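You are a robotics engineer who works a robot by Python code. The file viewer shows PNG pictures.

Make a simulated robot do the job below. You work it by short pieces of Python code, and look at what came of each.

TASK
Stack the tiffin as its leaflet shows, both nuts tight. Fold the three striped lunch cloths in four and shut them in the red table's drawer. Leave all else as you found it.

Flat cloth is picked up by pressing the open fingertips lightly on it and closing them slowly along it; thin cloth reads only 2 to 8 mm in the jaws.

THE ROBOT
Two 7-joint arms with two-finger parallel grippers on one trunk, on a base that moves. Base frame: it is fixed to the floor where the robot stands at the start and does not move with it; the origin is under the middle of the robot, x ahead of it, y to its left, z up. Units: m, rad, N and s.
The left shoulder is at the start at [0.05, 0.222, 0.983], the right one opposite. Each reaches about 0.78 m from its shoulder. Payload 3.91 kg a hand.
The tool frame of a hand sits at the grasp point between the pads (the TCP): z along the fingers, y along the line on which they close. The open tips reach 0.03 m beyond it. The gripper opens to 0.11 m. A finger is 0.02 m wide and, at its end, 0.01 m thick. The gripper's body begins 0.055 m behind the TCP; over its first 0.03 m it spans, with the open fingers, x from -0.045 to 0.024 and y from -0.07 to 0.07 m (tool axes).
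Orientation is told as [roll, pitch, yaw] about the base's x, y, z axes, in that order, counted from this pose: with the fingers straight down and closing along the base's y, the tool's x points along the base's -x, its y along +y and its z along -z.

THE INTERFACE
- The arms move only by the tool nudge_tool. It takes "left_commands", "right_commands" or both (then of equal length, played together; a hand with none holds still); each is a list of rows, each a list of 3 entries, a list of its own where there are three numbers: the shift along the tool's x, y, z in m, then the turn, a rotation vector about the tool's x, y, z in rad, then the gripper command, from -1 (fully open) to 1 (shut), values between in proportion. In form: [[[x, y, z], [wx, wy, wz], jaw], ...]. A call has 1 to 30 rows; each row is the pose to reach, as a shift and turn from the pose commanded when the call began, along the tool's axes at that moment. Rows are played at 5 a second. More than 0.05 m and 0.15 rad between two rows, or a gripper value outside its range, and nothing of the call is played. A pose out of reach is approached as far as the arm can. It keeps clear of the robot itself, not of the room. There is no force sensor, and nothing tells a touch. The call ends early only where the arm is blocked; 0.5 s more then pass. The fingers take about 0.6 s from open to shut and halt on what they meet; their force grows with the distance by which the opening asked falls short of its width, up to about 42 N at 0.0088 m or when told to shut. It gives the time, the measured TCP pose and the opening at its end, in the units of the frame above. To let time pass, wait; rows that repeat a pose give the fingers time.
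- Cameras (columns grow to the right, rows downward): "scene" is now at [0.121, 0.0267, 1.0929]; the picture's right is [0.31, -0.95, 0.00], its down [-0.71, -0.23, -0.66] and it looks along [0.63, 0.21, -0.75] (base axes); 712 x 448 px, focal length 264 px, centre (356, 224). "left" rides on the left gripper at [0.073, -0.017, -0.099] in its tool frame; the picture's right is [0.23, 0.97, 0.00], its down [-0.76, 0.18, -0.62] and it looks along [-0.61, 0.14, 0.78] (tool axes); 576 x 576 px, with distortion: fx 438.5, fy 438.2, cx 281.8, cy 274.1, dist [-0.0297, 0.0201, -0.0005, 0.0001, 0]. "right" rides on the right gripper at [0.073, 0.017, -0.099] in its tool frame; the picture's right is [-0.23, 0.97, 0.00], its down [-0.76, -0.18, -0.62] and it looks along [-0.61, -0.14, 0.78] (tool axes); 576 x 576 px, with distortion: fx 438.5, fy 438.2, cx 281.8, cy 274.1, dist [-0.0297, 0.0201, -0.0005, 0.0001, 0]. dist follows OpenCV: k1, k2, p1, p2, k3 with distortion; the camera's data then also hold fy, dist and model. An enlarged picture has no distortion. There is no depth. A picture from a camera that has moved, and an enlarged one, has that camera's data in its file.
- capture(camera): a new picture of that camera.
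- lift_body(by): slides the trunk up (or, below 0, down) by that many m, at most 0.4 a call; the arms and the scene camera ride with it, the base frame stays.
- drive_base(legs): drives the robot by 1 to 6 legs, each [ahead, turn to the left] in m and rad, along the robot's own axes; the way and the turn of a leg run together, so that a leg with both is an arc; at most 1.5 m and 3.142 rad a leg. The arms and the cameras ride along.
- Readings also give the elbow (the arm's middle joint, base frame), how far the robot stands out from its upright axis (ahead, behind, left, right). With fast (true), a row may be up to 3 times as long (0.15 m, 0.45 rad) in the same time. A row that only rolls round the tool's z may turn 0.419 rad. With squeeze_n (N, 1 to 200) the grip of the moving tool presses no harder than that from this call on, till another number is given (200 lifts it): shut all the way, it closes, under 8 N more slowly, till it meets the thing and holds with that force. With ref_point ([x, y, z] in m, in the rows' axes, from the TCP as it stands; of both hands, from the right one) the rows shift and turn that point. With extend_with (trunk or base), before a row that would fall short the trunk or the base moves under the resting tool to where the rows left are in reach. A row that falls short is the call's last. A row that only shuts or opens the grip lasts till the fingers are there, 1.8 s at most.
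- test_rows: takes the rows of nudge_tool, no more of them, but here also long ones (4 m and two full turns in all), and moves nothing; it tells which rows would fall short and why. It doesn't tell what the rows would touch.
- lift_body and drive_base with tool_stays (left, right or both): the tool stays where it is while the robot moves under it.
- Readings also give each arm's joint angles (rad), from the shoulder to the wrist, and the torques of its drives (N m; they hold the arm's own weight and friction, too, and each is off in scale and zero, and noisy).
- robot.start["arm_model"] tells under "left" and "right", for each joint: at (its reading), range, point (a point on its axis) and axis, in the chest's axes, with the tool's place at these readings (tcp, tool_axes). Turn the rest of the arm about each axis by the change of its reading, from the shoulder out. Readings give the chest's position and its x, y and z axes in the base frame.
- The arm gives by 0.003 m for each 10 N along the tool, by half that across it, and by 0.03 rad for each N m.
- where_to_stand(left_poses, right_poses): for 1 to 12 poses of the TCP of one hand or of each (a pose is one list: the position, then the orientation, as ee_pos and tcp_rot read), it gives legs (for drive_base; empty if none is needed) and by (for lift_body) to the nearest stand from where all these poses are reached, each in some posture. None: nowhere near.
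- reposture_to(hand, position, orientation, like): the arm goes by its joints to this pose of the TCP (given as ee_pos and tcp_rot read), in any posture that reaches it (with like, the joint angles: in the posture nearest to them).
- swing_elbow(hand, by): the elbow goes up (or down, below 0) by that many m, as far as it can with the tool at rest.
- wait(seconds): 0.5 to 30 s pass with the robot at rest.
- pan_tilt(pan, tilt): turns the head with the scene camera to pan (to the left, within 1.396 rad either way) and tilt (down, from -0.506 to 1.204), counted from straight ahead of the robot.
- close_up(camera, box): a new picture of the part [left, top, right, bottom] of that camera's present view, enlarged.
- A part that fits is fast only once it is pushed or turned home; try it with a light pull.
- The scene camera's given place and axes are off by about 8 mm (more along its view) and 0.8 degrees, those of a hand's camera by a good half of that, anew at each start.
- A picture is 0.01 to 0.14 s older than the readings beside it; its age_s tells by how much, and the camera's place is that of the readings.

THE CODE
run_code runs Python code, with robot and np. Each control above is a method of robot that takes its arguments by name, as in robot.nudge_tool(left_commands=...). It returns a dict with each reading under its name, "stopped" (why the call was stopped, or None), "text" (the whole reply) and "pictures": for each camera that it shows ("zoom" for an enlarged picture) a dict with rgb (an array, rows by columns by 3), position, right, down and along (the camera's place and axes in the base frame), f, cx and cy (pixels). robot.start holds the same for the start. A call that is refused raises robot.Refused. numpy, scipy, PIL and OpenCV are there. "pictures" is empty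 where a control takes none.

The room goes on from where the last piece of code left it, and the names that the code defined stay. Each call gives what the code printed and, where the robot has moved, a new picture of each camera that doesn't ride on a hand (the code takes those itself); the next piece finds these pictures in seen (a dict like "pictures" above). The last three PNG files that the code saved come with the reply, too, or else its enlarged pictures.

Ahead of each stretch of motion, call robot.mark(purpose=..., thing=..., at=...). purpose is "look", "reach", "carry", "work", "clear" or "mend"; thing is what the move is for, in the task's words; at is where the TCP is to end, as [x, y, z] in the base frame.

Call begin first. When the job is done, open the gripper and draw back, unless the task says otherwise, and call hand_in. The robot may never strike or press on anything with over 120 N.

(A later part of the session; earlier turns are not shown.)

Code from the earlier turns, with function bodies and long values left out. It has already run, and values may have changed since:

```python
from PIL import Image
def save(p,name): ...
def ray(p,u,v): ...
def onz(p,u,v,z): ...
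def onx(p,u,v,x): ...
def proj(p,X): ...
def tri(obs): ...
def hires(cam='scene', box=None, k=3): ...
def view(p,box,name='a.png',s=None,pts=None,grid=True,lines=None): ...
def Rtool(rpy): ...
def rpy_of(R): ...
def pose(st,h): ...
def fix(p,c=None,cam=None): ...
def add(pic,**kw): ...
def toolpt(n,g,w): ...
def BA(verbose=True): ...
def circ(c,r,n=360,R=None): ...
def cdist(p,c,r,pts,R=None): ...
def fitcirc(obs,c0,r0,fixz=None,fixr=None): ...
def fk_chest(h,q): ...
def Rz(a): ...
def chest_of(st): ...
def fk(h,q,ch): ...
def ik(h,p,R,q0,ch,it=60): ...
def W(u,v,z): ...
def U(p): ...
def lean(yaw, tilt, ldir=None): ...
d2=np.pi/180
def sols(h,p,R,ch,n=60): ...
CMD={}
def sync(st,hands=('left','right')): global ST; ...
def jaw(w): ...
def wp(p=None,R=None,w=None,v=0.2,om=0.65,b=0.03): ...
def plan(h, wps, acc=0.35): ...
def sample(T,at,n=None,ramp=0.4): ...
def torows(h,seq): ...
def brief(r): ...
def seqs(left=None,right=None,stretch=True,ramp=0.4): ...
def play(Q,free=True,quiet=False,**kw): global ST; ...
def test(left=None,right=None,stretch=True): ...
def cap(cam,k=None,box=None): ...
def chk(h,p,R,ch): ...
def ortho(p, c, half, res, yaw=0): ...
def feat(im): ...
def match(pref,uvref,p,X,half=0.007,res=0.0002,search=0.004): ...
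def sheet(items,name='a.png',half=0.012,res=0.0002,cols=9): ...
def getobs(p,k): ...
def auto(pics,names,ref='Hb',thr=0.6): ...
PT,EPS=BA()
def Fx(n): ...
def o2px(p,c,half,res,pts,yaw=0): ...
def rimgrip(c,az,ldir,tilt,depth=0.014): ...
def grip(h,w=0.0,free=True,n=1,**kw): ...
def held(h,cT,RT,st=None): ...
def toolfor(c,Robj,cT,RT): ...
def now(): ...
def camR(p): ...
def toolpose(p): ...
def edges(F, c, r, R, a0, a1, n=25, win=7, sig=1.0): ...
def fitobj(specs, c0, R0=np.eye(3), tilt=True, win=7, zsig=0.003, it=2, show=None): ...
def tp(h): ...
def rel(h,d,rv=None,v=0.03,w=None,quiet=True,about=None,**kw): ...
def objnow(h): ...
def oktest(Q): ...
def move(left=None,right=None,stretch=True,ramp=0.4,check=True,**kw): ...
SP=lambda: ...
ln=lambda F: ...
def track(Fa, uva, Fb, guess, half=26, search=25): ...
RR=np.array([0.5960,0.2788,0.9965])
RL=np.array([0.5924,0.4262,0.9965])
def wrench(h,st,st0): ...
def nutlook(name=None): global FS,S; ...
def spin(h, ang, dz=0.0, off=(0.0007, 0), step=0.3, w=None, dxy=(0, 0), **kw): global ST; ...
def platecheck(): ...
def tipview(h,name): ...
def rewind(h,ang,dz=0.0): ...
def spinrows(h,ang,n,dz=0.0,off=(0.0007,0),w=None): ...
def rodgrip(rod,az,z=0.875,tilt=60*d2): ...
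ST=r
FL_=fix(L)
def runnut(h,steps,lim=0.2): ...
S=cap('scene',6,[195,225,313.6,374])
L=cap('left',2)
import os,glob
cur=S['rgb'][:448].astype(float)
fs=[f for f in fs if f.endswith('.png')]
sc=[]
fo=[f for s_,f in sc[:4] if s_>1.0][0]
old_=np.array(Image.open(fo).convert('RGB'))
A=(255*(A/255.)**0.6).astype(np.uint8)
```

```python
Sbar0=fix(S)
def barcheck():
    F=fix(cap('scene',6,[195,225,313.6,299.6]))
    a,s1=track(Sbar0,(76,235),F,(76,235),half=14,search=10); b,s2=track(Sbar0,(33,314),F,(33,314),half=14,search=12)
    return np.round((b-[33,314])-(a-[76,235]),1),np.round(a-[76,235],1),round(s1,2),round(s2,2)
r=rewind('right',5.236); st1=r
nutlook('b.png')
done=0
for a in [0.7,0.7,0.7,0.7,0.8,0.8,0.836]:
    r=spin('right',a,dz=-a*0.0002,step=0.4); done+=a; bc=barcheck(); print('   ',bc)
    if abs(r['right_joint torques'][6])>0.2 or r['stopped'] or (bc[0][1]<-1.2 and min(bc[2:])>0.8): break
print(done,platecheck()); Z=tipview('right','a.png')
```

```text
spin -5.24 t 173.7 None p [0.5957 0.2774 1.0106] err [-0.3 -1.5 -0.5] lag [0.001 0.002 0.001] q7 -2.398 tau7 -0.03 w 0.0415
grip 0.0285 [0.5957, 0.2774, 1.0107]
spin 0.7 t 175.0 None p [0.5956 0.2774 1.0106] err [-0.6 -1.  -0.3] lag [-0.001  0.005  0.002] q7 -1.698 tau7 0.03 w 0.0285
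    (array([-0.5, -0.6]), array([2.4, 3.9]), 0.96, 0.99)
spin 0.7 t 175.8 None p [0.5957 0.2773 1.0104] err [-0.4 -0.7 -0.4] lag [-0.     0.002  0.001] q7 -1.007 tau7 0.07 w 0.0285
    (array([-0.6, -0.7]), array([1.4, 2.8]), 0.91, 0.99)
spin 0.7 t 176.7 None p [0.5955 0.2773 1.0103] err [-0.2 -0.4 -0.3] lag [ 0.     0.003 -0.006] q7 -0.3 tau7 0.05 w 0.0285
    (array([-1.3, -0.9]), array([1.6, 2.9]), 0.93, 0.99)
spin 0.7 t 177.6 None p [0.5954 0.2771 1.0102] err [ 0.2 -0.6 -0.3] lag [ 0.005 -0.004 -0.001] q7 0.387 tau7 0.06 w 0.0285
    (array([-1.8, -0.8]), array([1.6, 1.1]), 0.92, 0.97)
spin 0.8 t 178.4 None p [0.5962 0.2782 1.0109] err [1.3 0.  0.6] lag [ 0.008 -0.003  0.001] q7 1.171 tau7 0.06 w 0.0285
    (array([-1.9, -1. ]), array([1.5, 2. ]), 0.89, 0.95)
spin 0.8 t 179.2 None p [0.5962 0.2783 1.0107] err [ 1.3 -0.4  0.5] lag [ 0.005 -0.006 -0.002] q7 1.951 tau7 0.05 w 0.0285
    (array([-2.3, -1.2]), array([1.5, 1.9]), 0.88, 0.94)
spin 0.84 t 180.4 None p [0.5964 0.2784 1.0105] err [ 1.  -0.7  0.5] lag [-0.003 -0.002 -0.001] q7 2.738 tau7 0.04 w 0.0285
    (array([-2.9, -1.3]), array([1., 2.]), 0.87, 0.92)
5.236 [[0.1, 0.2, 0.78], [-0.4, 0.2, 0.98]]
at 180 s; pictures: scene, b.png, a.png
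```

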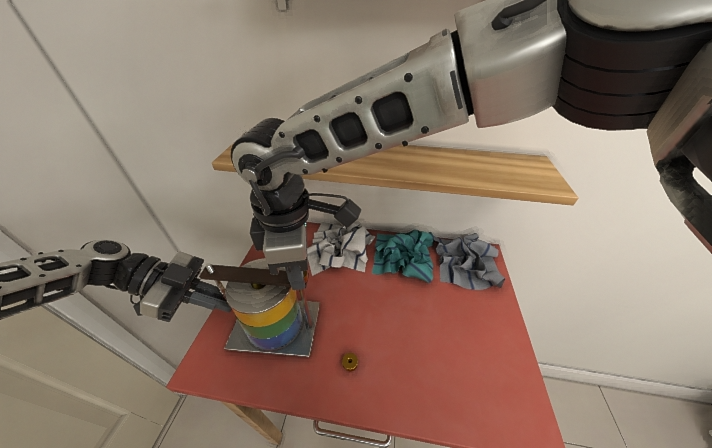

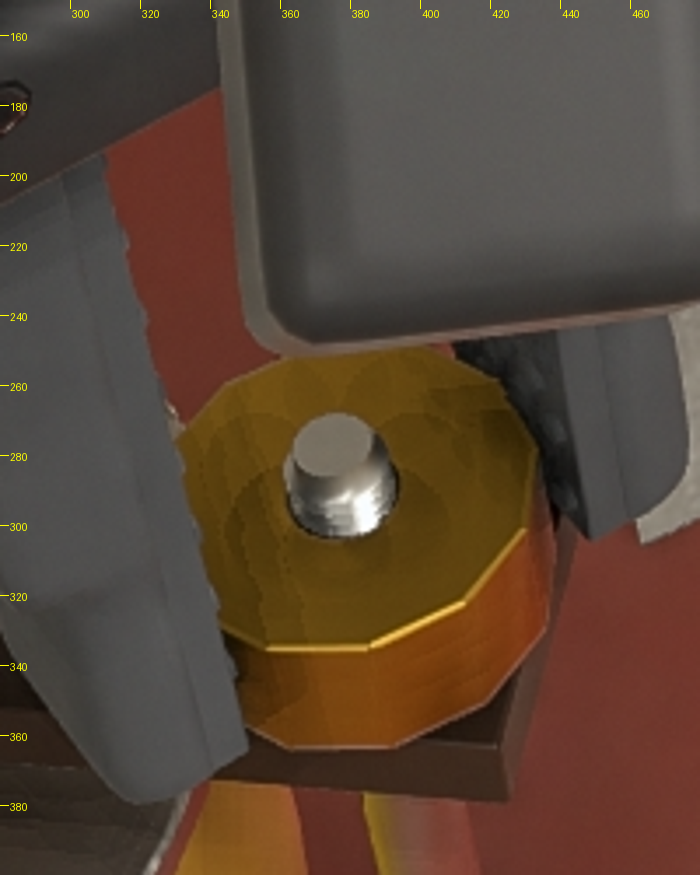

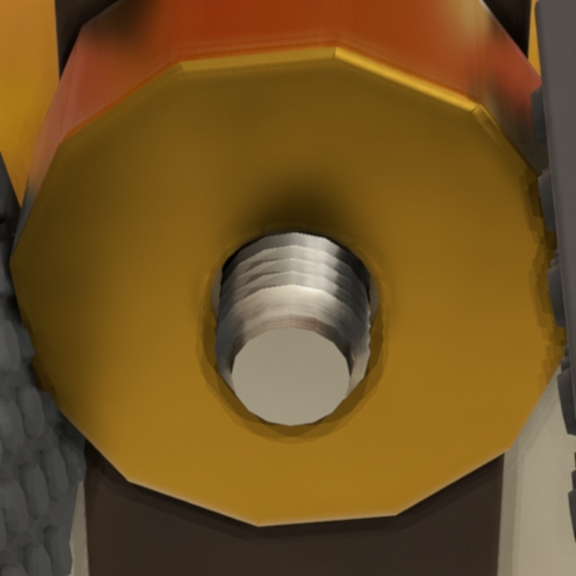

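```python
r=spin('right',-2.618,dz=0.0005,step=0.4); print(barcheck())
S=cap('scene',6,[195,225,313.6,374]); view(S,[0,150,712,450],'a.png',s=1.6)
print(brief(ST))
ch=chest_of(ST)
phR,RhR=rodgrip(RR,268*d2); print(phR)
for az in (268,260):
    p_,R_=rodgrip(RR,az*d2); print(az,chk('right',p_,R_,ch))
    for m,q,el in sols('right',p_,R_,ch,30)[:5]: print('   ',round(m,2),np.round(q,2),np.round(el,2))
```

```text
spin -2.62 t 182.3 None p [0.5964 0.2779 1.011 ] err [1.  0.2 0.5] lag [-0.003  0.001 -0.009] q7 0.206 tau7 -0.06 w 0.0284
(array([-1.4, -0.6]), array([-0.1,  0.4]), 0.94, 0.96)
t=182.3 stopped=None
 left p=[0.5912 0.4463 0.8909] rpy=[-0.004 -1.042 -1.537] w=0.0076 q=[ 0.96  1.08 -1.5   1.35  2.58 -1.11 -1.93] elbow=[0.34 0.65 1.13]
 right p=[0.5964 0.2779 1.011 ] rpy=[-0.004  0.004 -1.843] w=0.0284 q=[ 1.78 -0.05 -1.88  1.43 -1.31  1.29  0.21] elbow=[0.56 0.   1.28]
[0.5953 0.2593 0.89  ]
268 e=0.000 q=[ 1.39  0.39 -2.16  1.66 -2.15 -0.11 -2.86]
    0.86 [ 0.71  0.47 -1.26  1.65  1.43 -0.57 -0.72] [ 0.46 -0.16  1.02]
    0.85 [ 0.65  0.45 -1.17  1.66  1.39 -0.63 -0.74] [ 0.45 -0.16  1.01]
    0.62 [ 1.11  0.49 -1.78  1.66 -1.35  0.21  2.38] [ 0.52 -0.16  1.1 ]
    0.59 [ 1.25  0.45 -1.97  1.66 -0.78  0.09  1.93] [ 0.54 -0.15  1.13]
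    0.59 [ 0.69  0.47 -1.23  1.65 -1.72  0.59  2.41] [ 0.46 -0.16  1.01]
260 e=0.000 q=[ 1.16  0.49 -1.88  1.74 -2.67  0.15 -2.49]
    0.77 [ 1.08  0.51 -1.78  1.74  0.76 -0.2   0.3 ] [ 0.52 -0.17  1.09]
    0.77 [ 0.89  0.52 -1.54  1.74  1.02 -0.33 -0.11] [ 0.49 -0.17  1.05]
    0.69 [ 1.16  0.49 -1.88  1.74  0.48 -0.15  0.65] [ 0.53 -0.16  1.11]
    0.69 [ 1.16  0.49 -1.88  1.74  0.47 -0.15  0.66] [ 0.53 -0.16  1.11]
    0.62 [ 1.21  0.47 -1.94  1.74  0.19 -0.13  0.98] [ 0.53 -0.16  1.12]
at 182 s; pictures: scene, a.png
```

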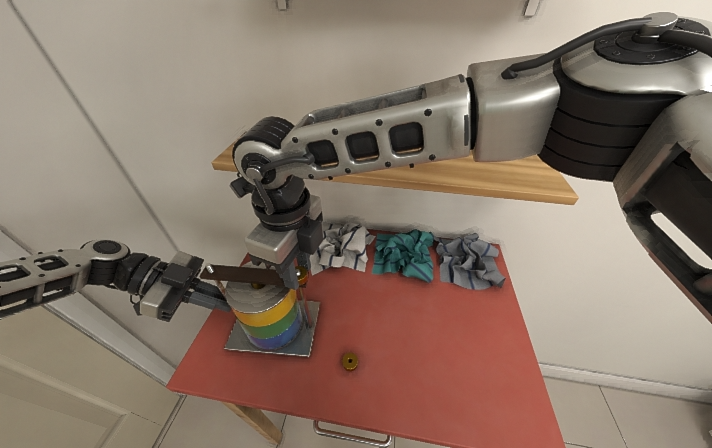

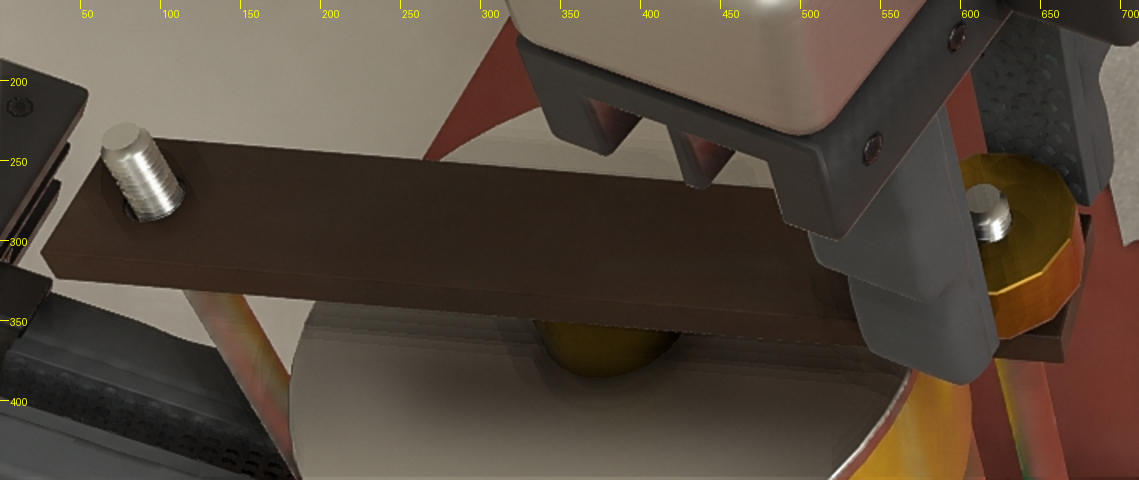

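```python
RW=np.array([0.50,-0.08,0.95])
robot.mark(purpose='clear',thing='far nut and frame',at=RW.tolist())
r=play({'left':[(*CMD['left'],0.024)],'right':[(*CMD['right'],0.044)]},quiet=True)
NN=PT['nutN']+[-0.0002,-0.0003,0]
p0=CMD['left'][0]; p1=CMD['right'][0]
robot.mark(purpose='reach',thing='near nut',at=[NN[0],NN[1],0.8316])
pl_=[wp(p0+[0,0.05,0.025],v=0.12,b=0.02),wp([0.565,0.50,1.06],lean(-0.95,0.25),0.05,om=0.7,b=0.05),wp([0.53,0.25,1.06],lean(0.4,0),om=0.7,b=0.06),wp([NN[0]-0.01,NN[1]-0.005,0.93],lean(0.95,0),om=0.7,b=0.03),wp([NN[0],NN[1],0.866],v=0.12)]
pr_=[wp(p1+[0,0,0.04],v=0.15,b=0.015),wp([0.56,0.05,1.05],lean(-0.9,0),om=0.7,b=0.06),wp(RW,lean(0.3,0.3),0.0,om=0.7)]
r=move(left=pl_,right=pr_,stretch=False)
L=cap('left',2); FL_=fix(L)
sheet([(FL_,NN,'L')],half=0.04,res=0.0001,cols=1)
```

```text
Traceback (most recent call last):
  File "code76", line 10, in <module>
    r=move(left=pl_,right=pr_,stretch=False)
  File "code40", line 11, in move
    if 'short' in t: raise RuntimeError(t)
                     ^^^^^^^^^^^^^^^^^^^^^
RuntimeError: right hand would fall short: row 16, 17, 18, 19, 20, 21, 22, 23, 24, 25, 26, 27, 28 (row 16: joint 4 at its end (1 is at the shoulder); short by 0.02 m and 0.14 rad; the last pose is in reach with the trunk moved by -0.25 m; with extend_with the robot looks for a place from which the rows are in reach)
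at 183 s; pictures: scene
```

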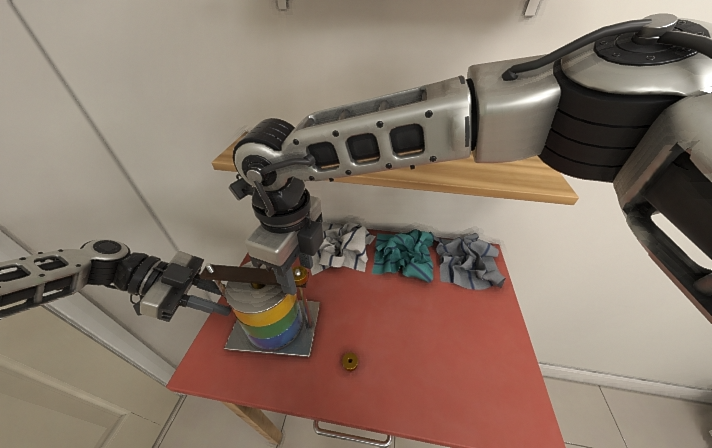

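```python
RW=np.array([0.56,-0.06,0.92])
pr_=[wp(p1+[0,0,0.04],v=0.15,b=0.015),wp([0.59,0.05,1.04],lean(-0.9,0),om=0.7,b=0.06),wp(RW,lean(0.3,0.1),0.0,om=0.7)]
r=move(left=pl_,right=pr_,stretch=False)
L=cap('left',2); FL_=fix(L)
sheet([(FL_,NN,'L')],half=0.04,res=0.0001,cols=1)
```

```text
left rows 28 err mm [2.2 1.6 1. ] mrad [-2.  0.  6.]
right rows 28 err mm [1.4 0.8 0.1] mrad [ 4. -1.  1.]
t=189.3 stopped=None
 left p=[0.538  0.1893 0.867 ] rpy=[-0.001  0.002  0.956] w=0.0505 q=[ 1.26  0.27 -1.8   1.8   1.2  -1.34  2.47] elbow=[0.5  0.47 1.13]
 right p=[ 0.5614 -0.0592  0.9201] rpy=[ 0.004 -0.102  0.301] w=0.0002 q=[ 1.71  1.11 -2.18  2.23 -1.92  1.09 -2.17] elbow=[ 0.44 -0.31  1.23]
at 189 s; pictures: scene, a.png
```

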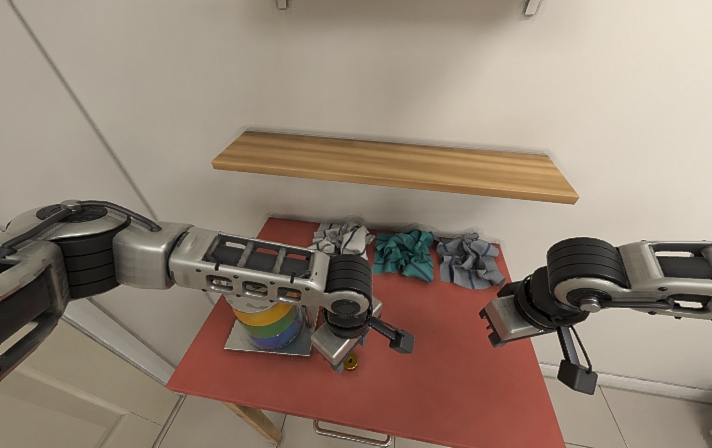

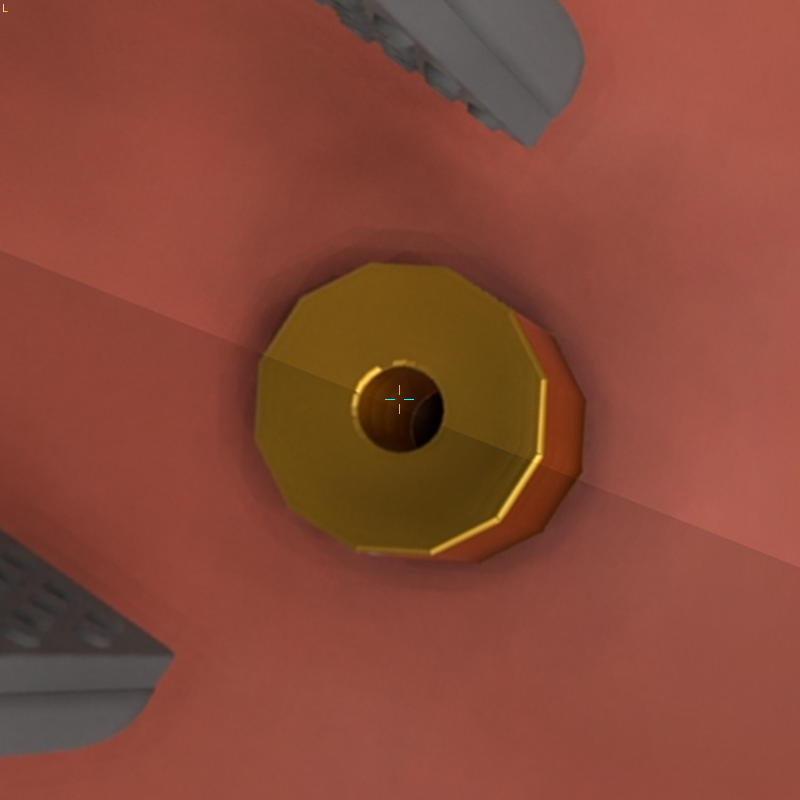

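```python
nc=NN+[-0.0009,-0.0001,0]
p,R=toolpose(L); print(p); zz=(p[2]+ST['left_ee_pos'][2])/2
d=np.r_[nc[:2]-p[:2],0.8316-zz]; print(d)
pgk=CMD['left'][0]+d; Rn=lean(0.981,0)
r=move(left=[wp(pgk+[0,0,0.014],Rn,0.044,v=0.06,b=0.004),wp(pgk,v=0.04)],quiet=True,free=False)
r=grip('left',0.0,free=True,squeeze_n=200); print(r['left_grip_width'])
assert 0.026<r['left_grip_width']<0.032
pgk=CMD['left'][0]
robot.mark(purpose='carry',thing='near nut',at=[RL[0],RL[1],1.016])
r=move(left=[wp(pgk+[-0.004,0,0.06],v=0.12,b=0.03),wp([0.525,0.22,1.06],v=0.2,b=0.05),wp([RL[0],RL[1],1.06],lean(1.5,0),v=0.18,b=0.012),wp([RL[0],RL[1],1.036],v=0.06)])
L=cap('left',2); FL_=fix(L); S=cap('scene',6,[165,225,283.6,299.6]); FS=fix(S)
print(toolpose(L)[0])
view(L,[400,150,800,650],'a.png',s=2); view(S,[150,100,450,400],'b.png',s=3)
```

```text
[0.5377 0.1898 0.8665]
[-0.0028 -0.0022 -0.0351]
left rows 1 err mm [-0.3 -1.5 -2. ] mrad [-2. -1. -1.]
t=191.5 stopped=None
 left p=[0.5349 0.1856 0.8299] rpy=[-0.002  0.001  0.98 ] w=0.0277 q=[ 1.19  0.24 -1.85  1.71  1.14 -1.28  2.48] elbow=[0.5  0.46 1.11]
 right p=[ 0.5614 -0.0592  0.9205] rpy=[ 0.004 -0.102  0.301] w=0.0002 q=[ 1.71  1.11 -2.18  2.23 -1.92  1.09 -2.16] elbow=[ 0.44 -0.3   1.23]
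0.0277
left rows 17 err mm [-0.3  0.5  2.2] mrad [ 5.  2. -3.]
t=195.4 stopped=None
 left p=[0.5921 0.4267 1.0382] rpy=[ 0.002 -0.005  1.497] w=0.0277 q=[ 1.54  0.98 -1.5   1.95  1.57 -1.62  2.38] elbow=[0.39 0.64 1.21]
 right p=[ 0.5614 -0.0592  0.9204] rpy=[ 0.004 -0.102  0.301] w=0.0002 q=[ 1.71  1.11 -2.18  2.23 -1.92  1.09 -2.17] elbow=[ 0.44 -0.31  1.23]
[0.5914 0.4254 1.0371]
at 195 s; pictures: scene, a.png, b.png
```

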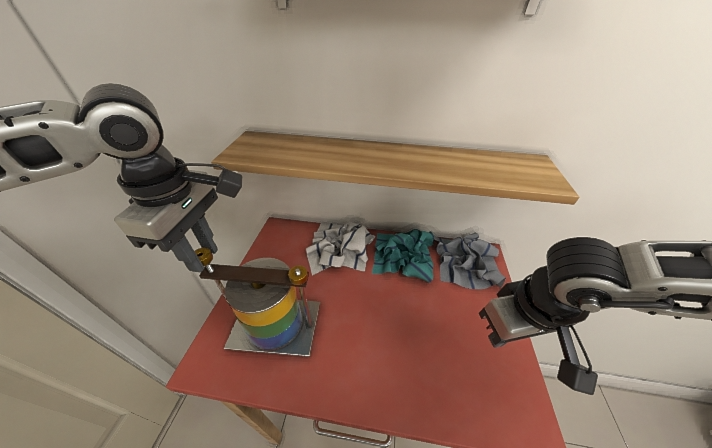

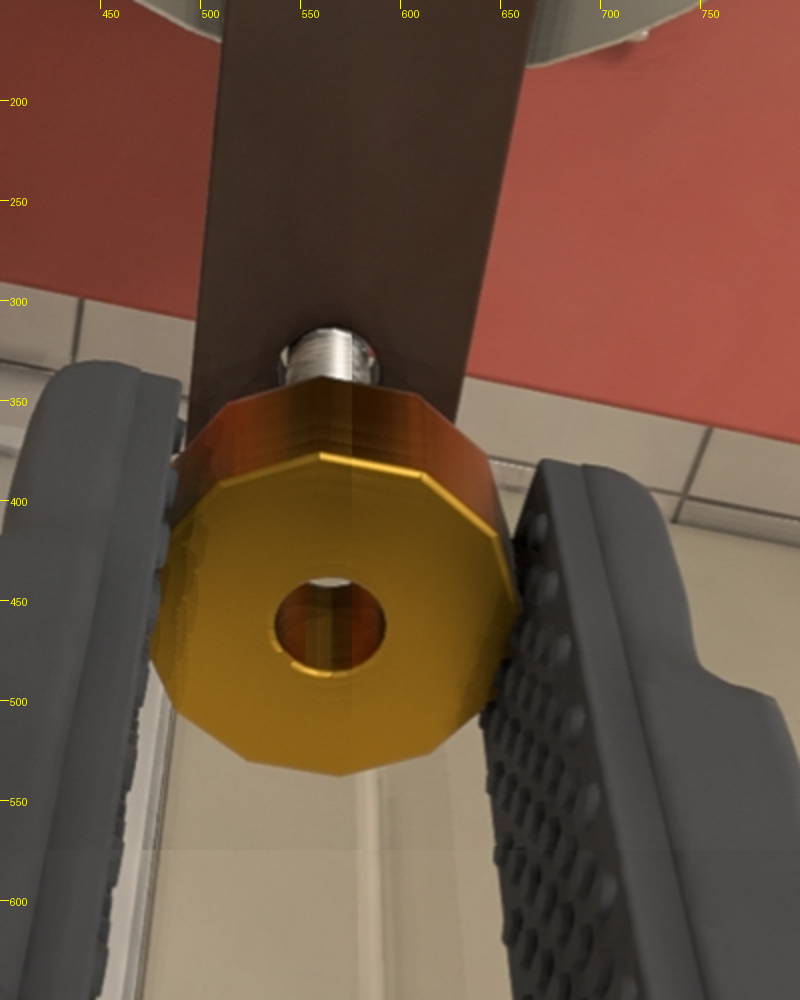

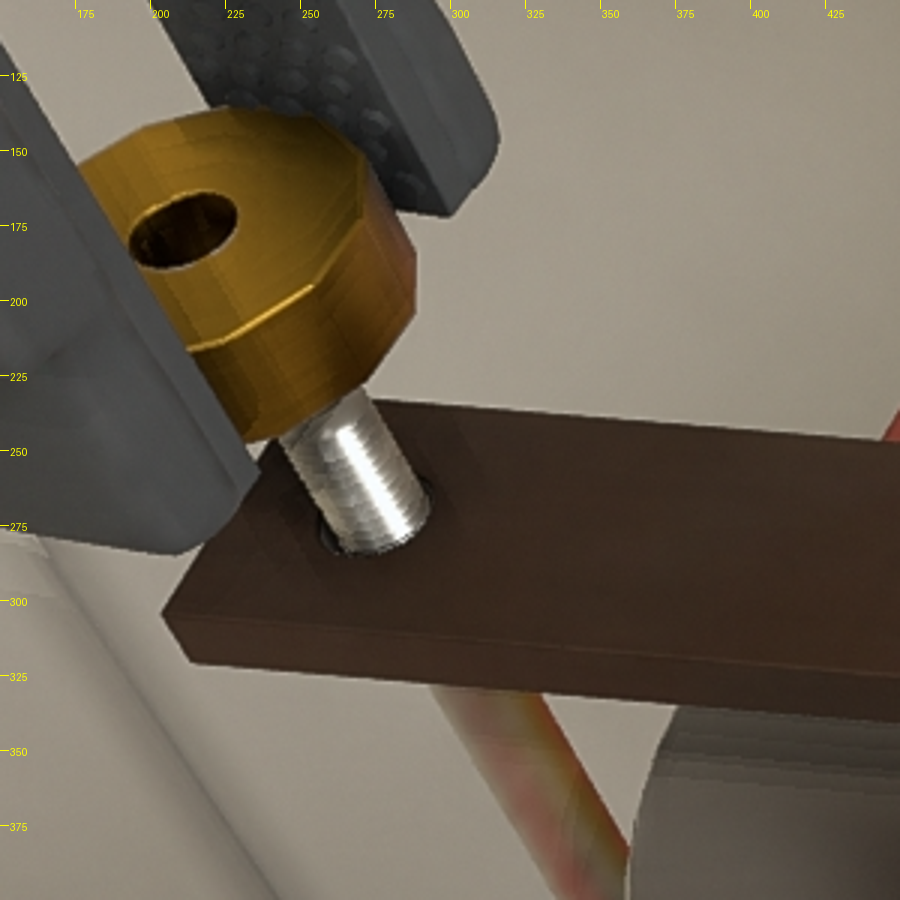

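```python
p,R=toolpose(L); hnL=(565.2,462); snL=(211,176.7)
for z in (1.017,1.018,1.019): print(z,'hand',onz(FL_,*hnL,z),'tool',R.T@(onz(FL_,*hnL,z)-p),'scene',onz(FS,*snL,z))
print('hand rod base near edge',onz(FL_,565.5,314,0.9785),'rod sides',onz(FL_,543.5,335,0.9785),onz(FL_,587,335,0.9785))
print('scene rod base',onz(FS,275,271,0.9785),'tip in Sbar0',onz(Sbar0,78.3,235.5,0.9965))
u2,sc=track(Sbar0,(93,275),FS,(273,275),half=14,search=8); print(u2,sc,onz(FS,*u2,0.9785)-onz(Sbar0,93,275,0.9785))
cor=[(320,455),(339,775),(220,486),(432,752),(422,474),(249,760)]
for z in (1.017,1.018,1.019):
    P=np.array([onz(FL_,u/2+400,v/2+150,z) for u,v in cor]); print(z,np.linalg.norm(P[0]-P[1]),np.linalg.norm(P[2]-P[3]),np.linalg.norm(P[4]-P[5]))
view(S,[150,100,450,400],'b.png',s=3,lines=[proj(FS,circ([*RL[:2],z],0.0043,40)).tolist() for z in (0.9785,1.018)])
view(L,[400,150,800,650],'a.png',s=2,lines=[proj(FL_,circ([*RL[:2],z],0.0043,40)).tolist() for z in (0.9785,1.018)])
```

```text
1.017 hand [0.591  0.4276 1.017 ] tool [-0.002   0.0006  0.0201] scene [0.5945 0.4315 1.017 ]
1.018 hand [0.5911 0.427  1.018 ] tool [-0.0014  0.0005  0.0191] scene [0.5937 0.4306 1.018 ]
1.019 hand [0.5912 0.4263 1.019 ] tool [-0.0008  0.0003  0.0181] scene [0.593  0.4298 1.019 ]
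hand rod base near edge [0.5922 0.4202 0.9785] rod sides [0.5957 0.425  0.9785] [0.5875 0.4238 0.9785]
scene rod base [0.5935 0.428  0.9785] tip in Sbar0 [0.5928 0.4259 0.9965]
[271.3733 271.9389] 0.9492577910423279 [0.0002 0.0002 0.    ]
1.017 0.02995001235622723 0.02994558685529251 0.030022659856400423
1.018 0.029688431975052266 0.029684045125995522 0.02976044497930073
1.019 0.029426851593877357 0.0294225033966985 0.02949823010220106
at 195 s; pictures: b.png, a.png
```

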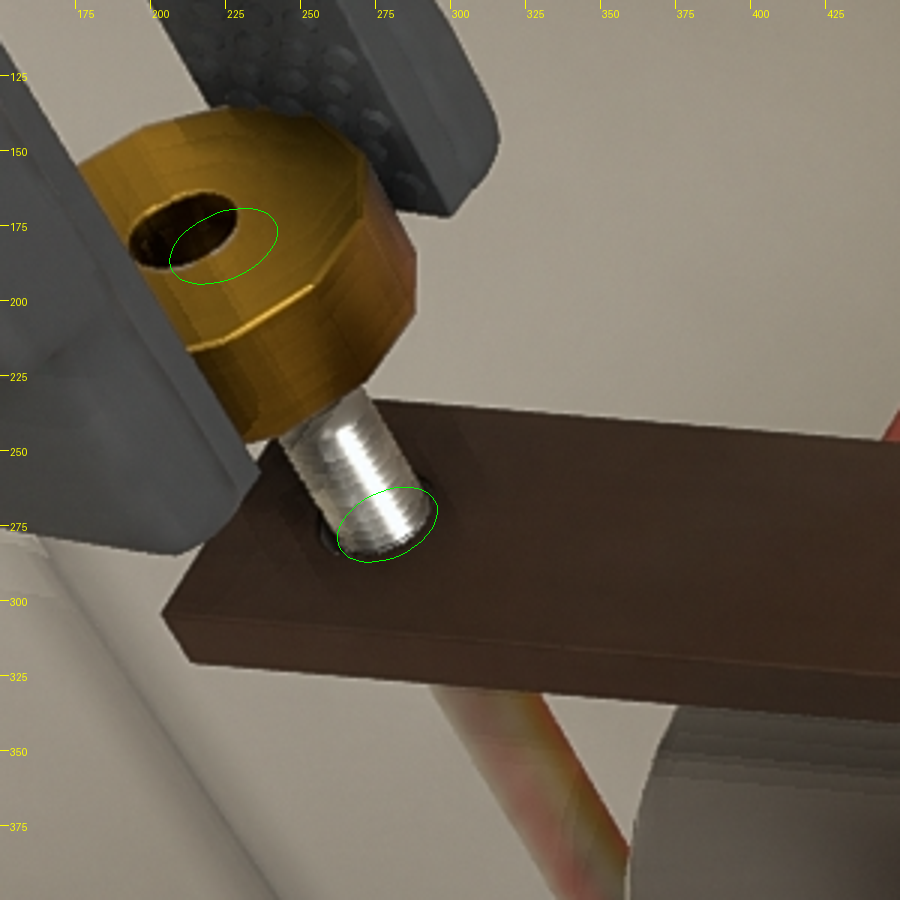

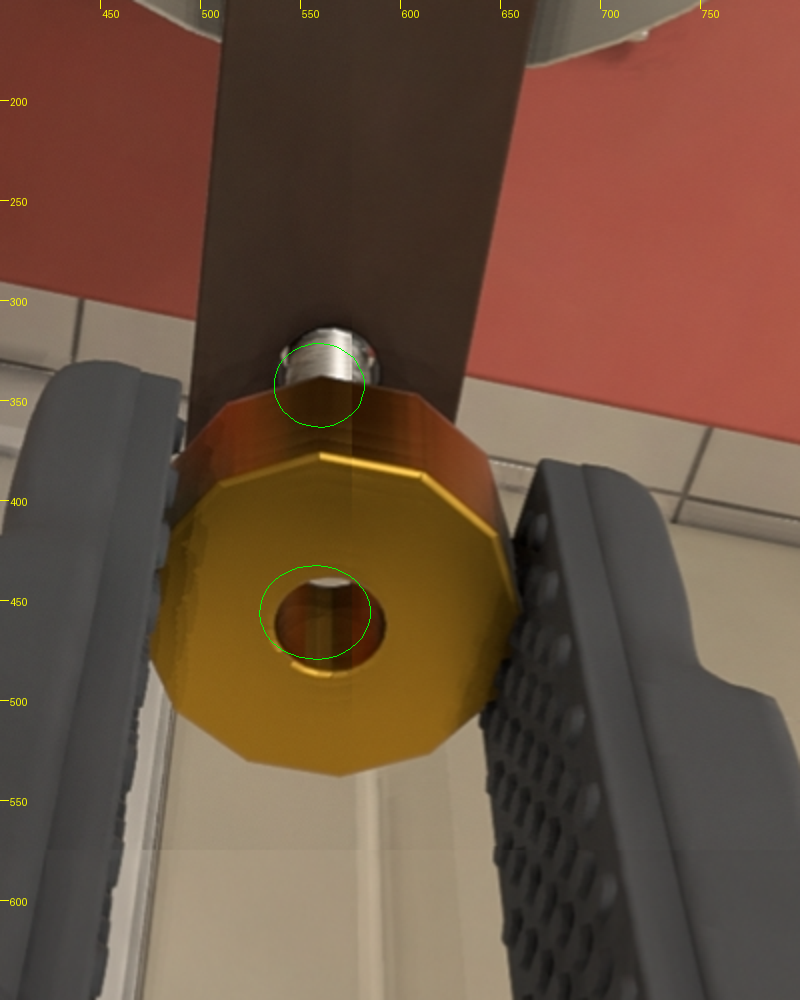

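```python
robot.mark(purpose='work',thing='near nut on the left rod',at=[RL[0],RL[1],1.011])
SnL=FS; LnL=FL_
r=rel('left',[0.0003,-0.0027,-0.0055],v=0.015,quiet=False); st0=r
L=cap('left',2); FL_=fix(L); S=cap('scene',6,[165,225,283.6,299.6]); FS=fix(S); p,R=toolpose(L)
uv,sc=track(SnL,(214,177),FS,(226,190),half=16); uv=uv-[3,0.3]
zs=1.0187-0.0055
u2,sc2=track(SnL,(275,272),FS,(275,272),half=12,search=8)
ds=onz(FS,*uv,zs)-onz(FS,*(u2-[0,1]),0.9785)+[0.0004,0.0009,0]
u3,sc3=track(LnL,(565.5,316),FL_,(565.5,322),half=9,search=22)
print('scene offset',ds,sc,sc2,'hand rod edge',u3,sc3,onz(FL_,*hnL,p[2]-0.0188)-(onz(FL_,*(u3-[0,2]),0.9785)+[-0.0006,0.0042,0]))
view(S,[150,100,450,400],'b.png',s=3); view(L,[400,150,800,650],'a.png',s=2)
```

```text
left rows 4 err mm [ 1.3 -0.5  0.1] mrad [-0. -0. -0.]
t=196.5 stopped=None
 left p=[0.5937 0.4235 1.0328] rpy=[ 0.002 -0.005  1.497] w=0.0277 q=[ 1.52  0.97 -1.51  1.95  1.55 -1.61  2.39] elbow=[0.4  0.63 1.21]
 right p=[ 0.5614 -0.0591  0.9205] rpy=[ 0.004 -0.102  0.301] w=0.0002 q=[ 1.71  1.11 -2.18  2.23 -1.92  1.09 -2.17] elbow=[ 0.44 -0.31  1.23]
scene offset [ 0.0009 -0.0001  0.0347] 0.9833192825317383 0.9725217223167419 hand rod edge [576.7927 300.    ] 0.1285087764263153 [0.0006 0.0078 0.0349]
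at 197 s; pictures: scene, b.png, a.png
```

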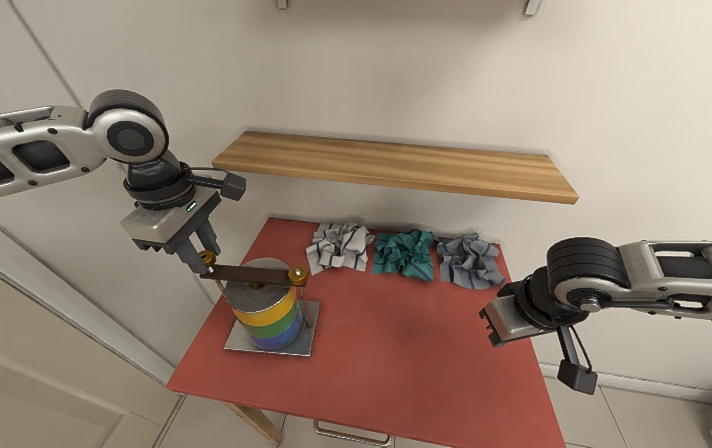

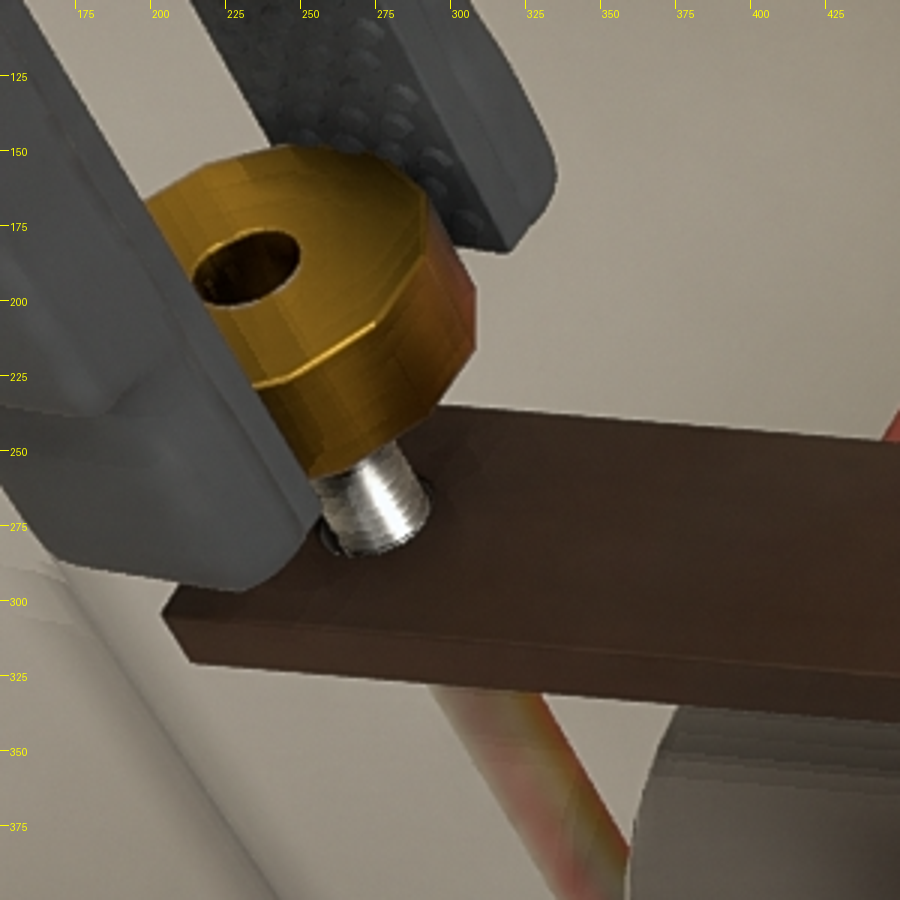

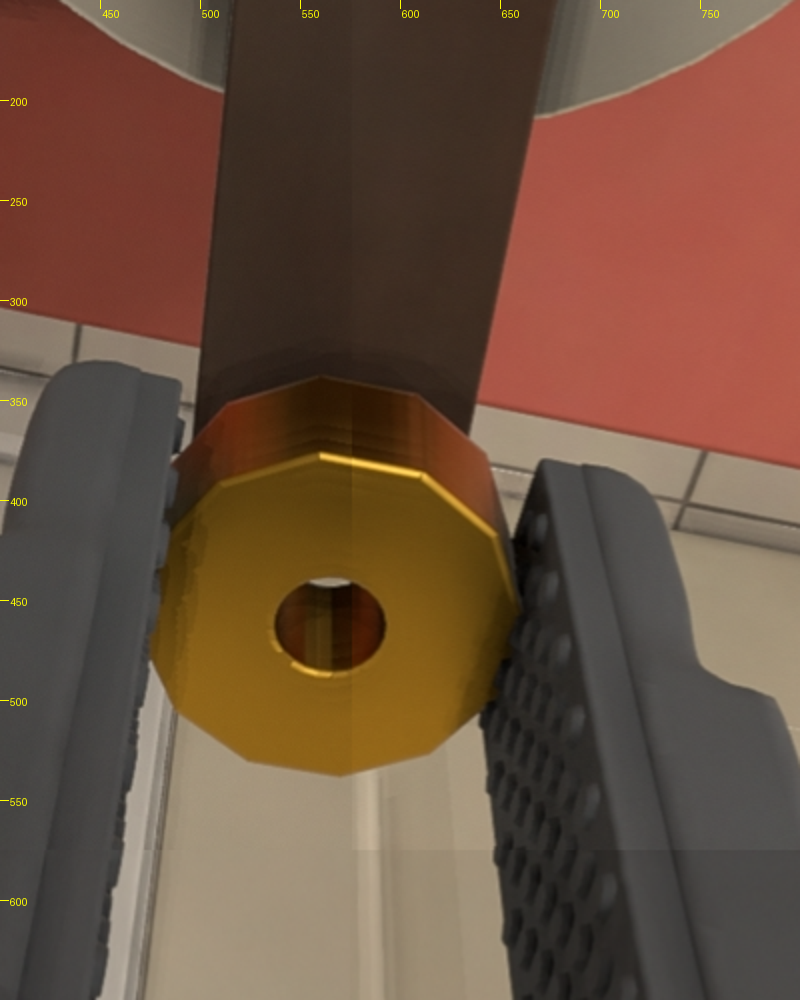

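```python
p0,R0_=CMD['left']
r=move(left=[wp(p0+[-0.0006,0,-0.002],v=0.015,b=0.001),wp(p0+[-0.0006,0,-0.008],v=0.015)],free=False,ramp=0.2,quiet=True)
f=wrench('left',r,st0); print(r['left_ee_pos'],CMD['left'][0],f)
if f[2]<5:
    r=rel('left',[0,0,-0.0115],v=0.02); f=wrench('left',r,st0); print(r['left_ee_pos'],CMD['left'][0],f)
Z=tipview('left','a.png'); S=cap('scene',6,[165,225,283.6,299.6]); view(S,[150,100,450,400],'b.png',s=3)
```

```text
[0.593, 0.4235, 1.0241] [0.5918 0.424  1.0247] [-0.2436 -0.2689  0.1003  0.088  -0.0788  0.0666]
[0.5932, 0.4237, 1.0137] [0.5918 0.424  1.0132] [-0.369   0.7515  3.2822  0.0257 -0.0303  0.0487]
at 199 s; pictures: scene, a.png, b.png
```

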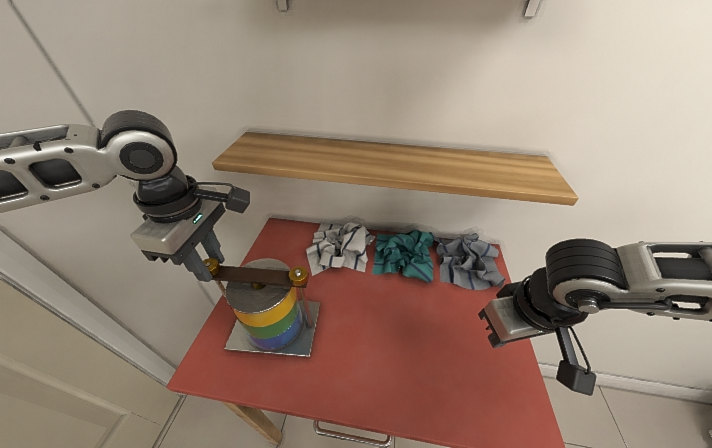

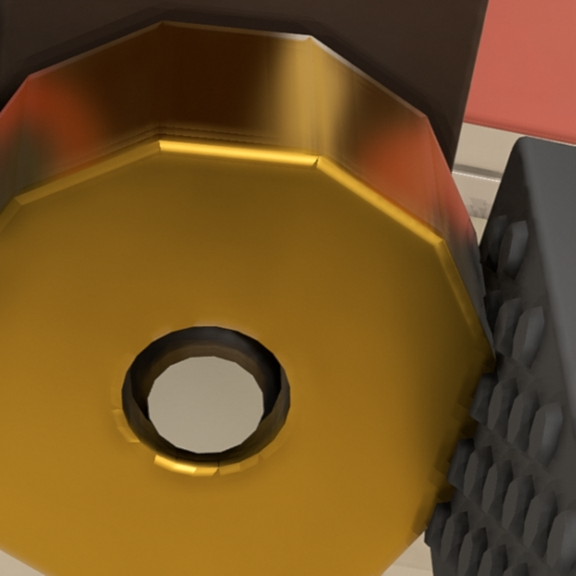

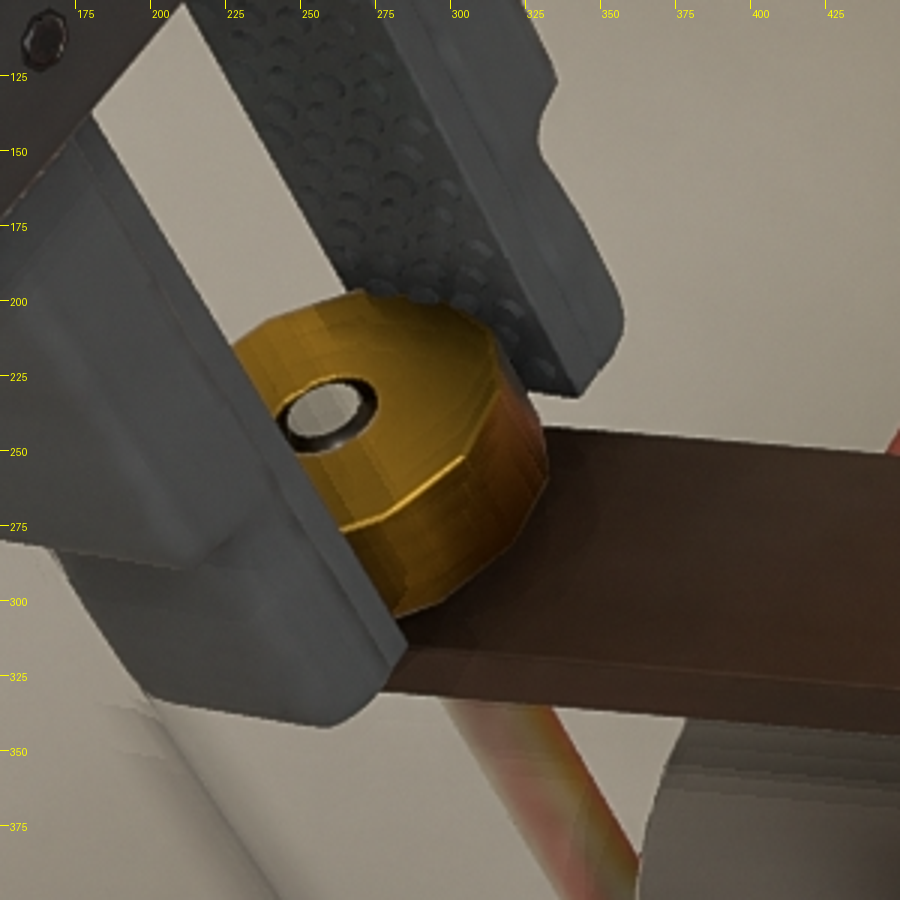

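```python
OFF={'left':(-0.0012,0.0002),'right':(0.0007,0)}
_spin=spin
def spin(h,ang,dz=0.0,step=0.3,**kw): return _spin(h,ang,dz=dz,off=OFF[h],step=step,**kw)
def tipview(h,name):
    box=[220,175,316,271] if h=='right' else [235,180,331,276]
    Z=robot.close_up(camera=h,box=box)['pictures']['zoom']; save(Z,name); return Z
r=spin('left',4.95,dz=-0.0022,step=0.4); print(wrench('left',r,st0),platecheck()); Z=tipview('left','a.png'); print(brief(r))
```

```text
spin 4.95 t 201.7 None p [0.5946 0.4253 1.0134] err [1.7 0.3 2.4] lag [ 0.002 -0.001  0.011] q7 -2.566 tau7 0.02 w 0.0269
[ 3.7021  4.2012  5.4704 -0.0701  0.0601  0.053 ] [[0.3, 0.2, 0.99], [-0.4, 0.3, 0.98]]
t=201.7 stopped=None
 left p=[0.5946 0.4253 1.0134] rpy=[-0.002 -0.002  2.841] w=0.0269 q=[ 1.52  0.97 -1.58  1.94  1.52 -1.54 -2.57] elbow=[0.4  0.63 1.21]
 right p=[ 0.5613 -0.0591  0.9203] rpy=[ 0.004 -0.102  0.301] w=0.0002 q=[ 1.7   1.11 -2.18  2.22 -1.93  1.09 -2.16] elbow=[ 0.44 -0.31  1.23]
at 202 s; pictures: scene, a.png
```

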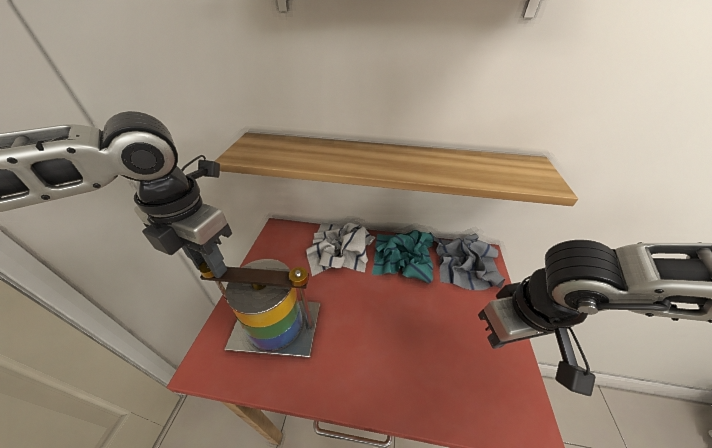

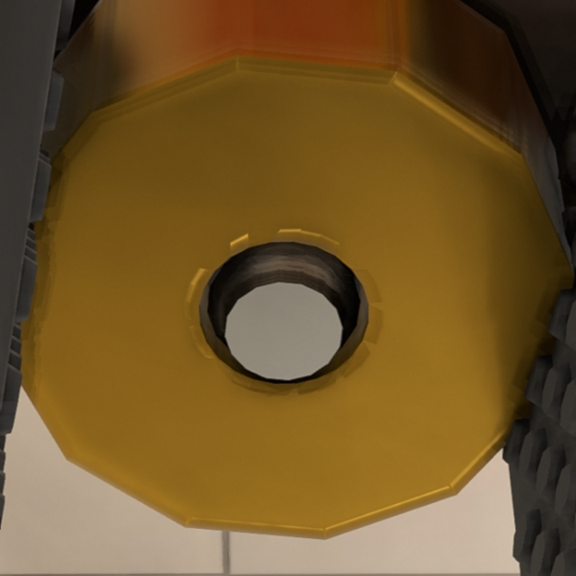

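```python
CMD['left']=CMD['left']
def rewind(h,ang,d=(0,0,0)):
    p0,R0_=CMD[h]
    play({h:[(p0+np.array(d),R0_,0.042)]*2},free=False,quiet=True)
    spin(h,-ang,step=0.41)
    r=grip(h,0.0,free=False,quiet=True); return r
for i in range(3):
    r=rewind('left',5.236,d=(0.001,0.0002,0.002) if i==0 else (0,0,0))
    r=spin('left',5.236,dz=-0.00105,step=0.41); Z=tipview('left','abc'[i]+'.png')
    if abs(r['left_joint torques'][6])>0.2 or r['stopped']: break
print(platecheck())
```

```text
spin -5.24 t 205.4 None p [0.5934 0.4227 1.0116] err [ 0.3 -1.6 -1.4] lag [-0.005 -0.004  0.003] q7 2.674 tau7 -0.02 w 0.0422
spin 5.24 t 209.2 None p [0.5949 0.4245 1.0105] err [ 1.  -0.7 -1.5] lag [ 0.001 -0.004  0.006] q7 -2.569 tau7 -0.02 w 0.0285
spin -5.24 t 213.1 None p [0.5929 0.4235 1.0112] err [-0.2 -0.8 -0.7] lag [-0.002 -0.001  0.005] q7 2.676 tau7 0.04 w 0.0415
spin 5.24 t 216.9 None p [0.5959 0.4265 1.01  ] err [ 2.   1.3 -0.9] lag [-0.001 -0.007  0.005] q7 -2.567 tau7 0.0 w 0.0282
spin -5.24 t 220.8 None p [0.5909 0.4214 1.0097] err [-2.2 -2.9 -1.2] lag [ 0.003 -0.01   0.002] q7 2.674 tau7 0.17 w 0.0414
spin 5.24 t 224.9 None p [0.5923 0.4245 1.0084] err [-1.6 -0.7 -1.5] lag [0.003 0.001 0.001] q7 -2.573 tau7 -0.02 w 0.0002
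[[-6.2, 8.4, 0.45], [11.0, -4.1, 0.33]]
at 225 s; pictures: scene, a.png, b.png, c.png
```

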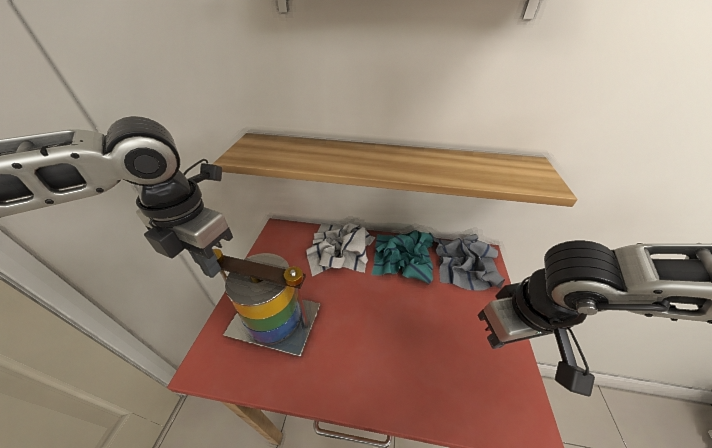

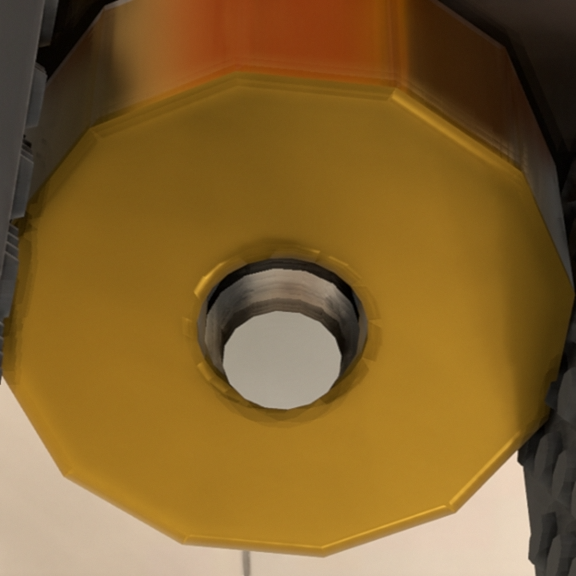

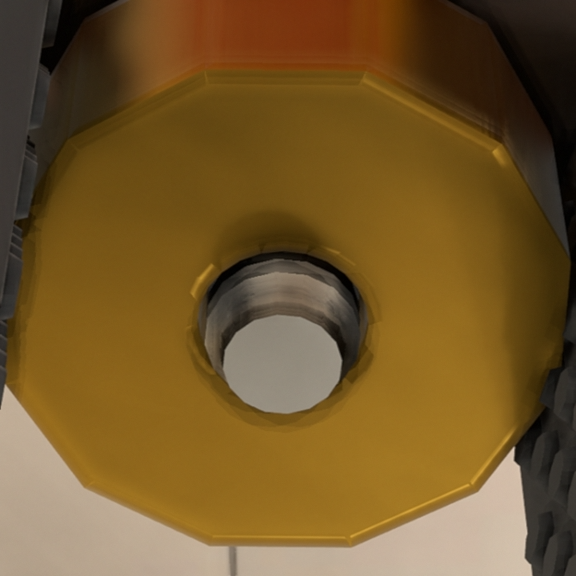

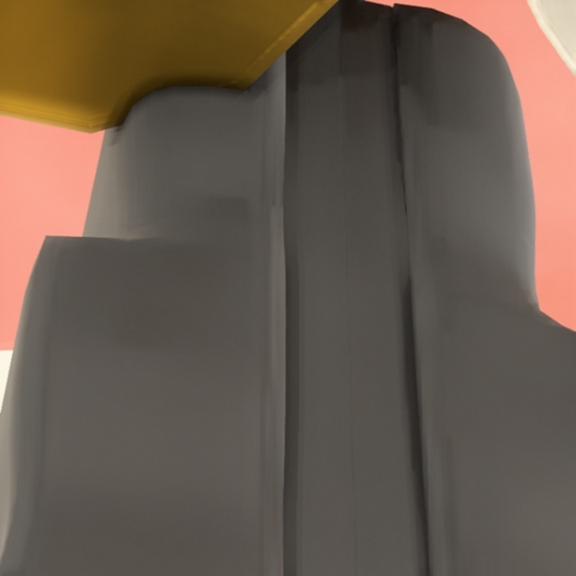

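```python
robot.mark(purpose='mend',thing='tiffin frame pushed out of place',at=[0.592,0.4245,1.05])
S=cap('scene',6,[180,225,330,374]); FS=fix(S); view(S,[0,0,900,894],'a.png',s=1.2)
L=cap('left',2); FL_=fix(L); view(L,[0,0,1152,850],'b.png')
print(brief(ST),ST['left_joint torques'],st0['left_joint torques'])
```

```text
t=224.9 stopped=None
 left p=[0.5923 0.4245 1.0084] rpy=[-0.001 -0.004  2.831] w=0.0002 q=[ 1.5   0.97 -1.57  1.94  1.51 -1.53 -2.57] elbow=[0.39 0.63 1.21]
 right p=[ 0.5607 -0.0581  0.9204] rpy=[ 0.004 -0.102  0.301] w=0.0002 q=[ 1.7   1.11 -2.18  2.22 -1.93  1.08 -2.16] elbow=[ 0.44 -0.31  1.23] [9.94, 0.84, 7.15, 0.14, -0.55, 0.96, -0.02] [9.38, 1.28, 6.06, 0.31, 0.01, 0.21, 0.07]
at 225 s; pictures: a.png, b.png
```

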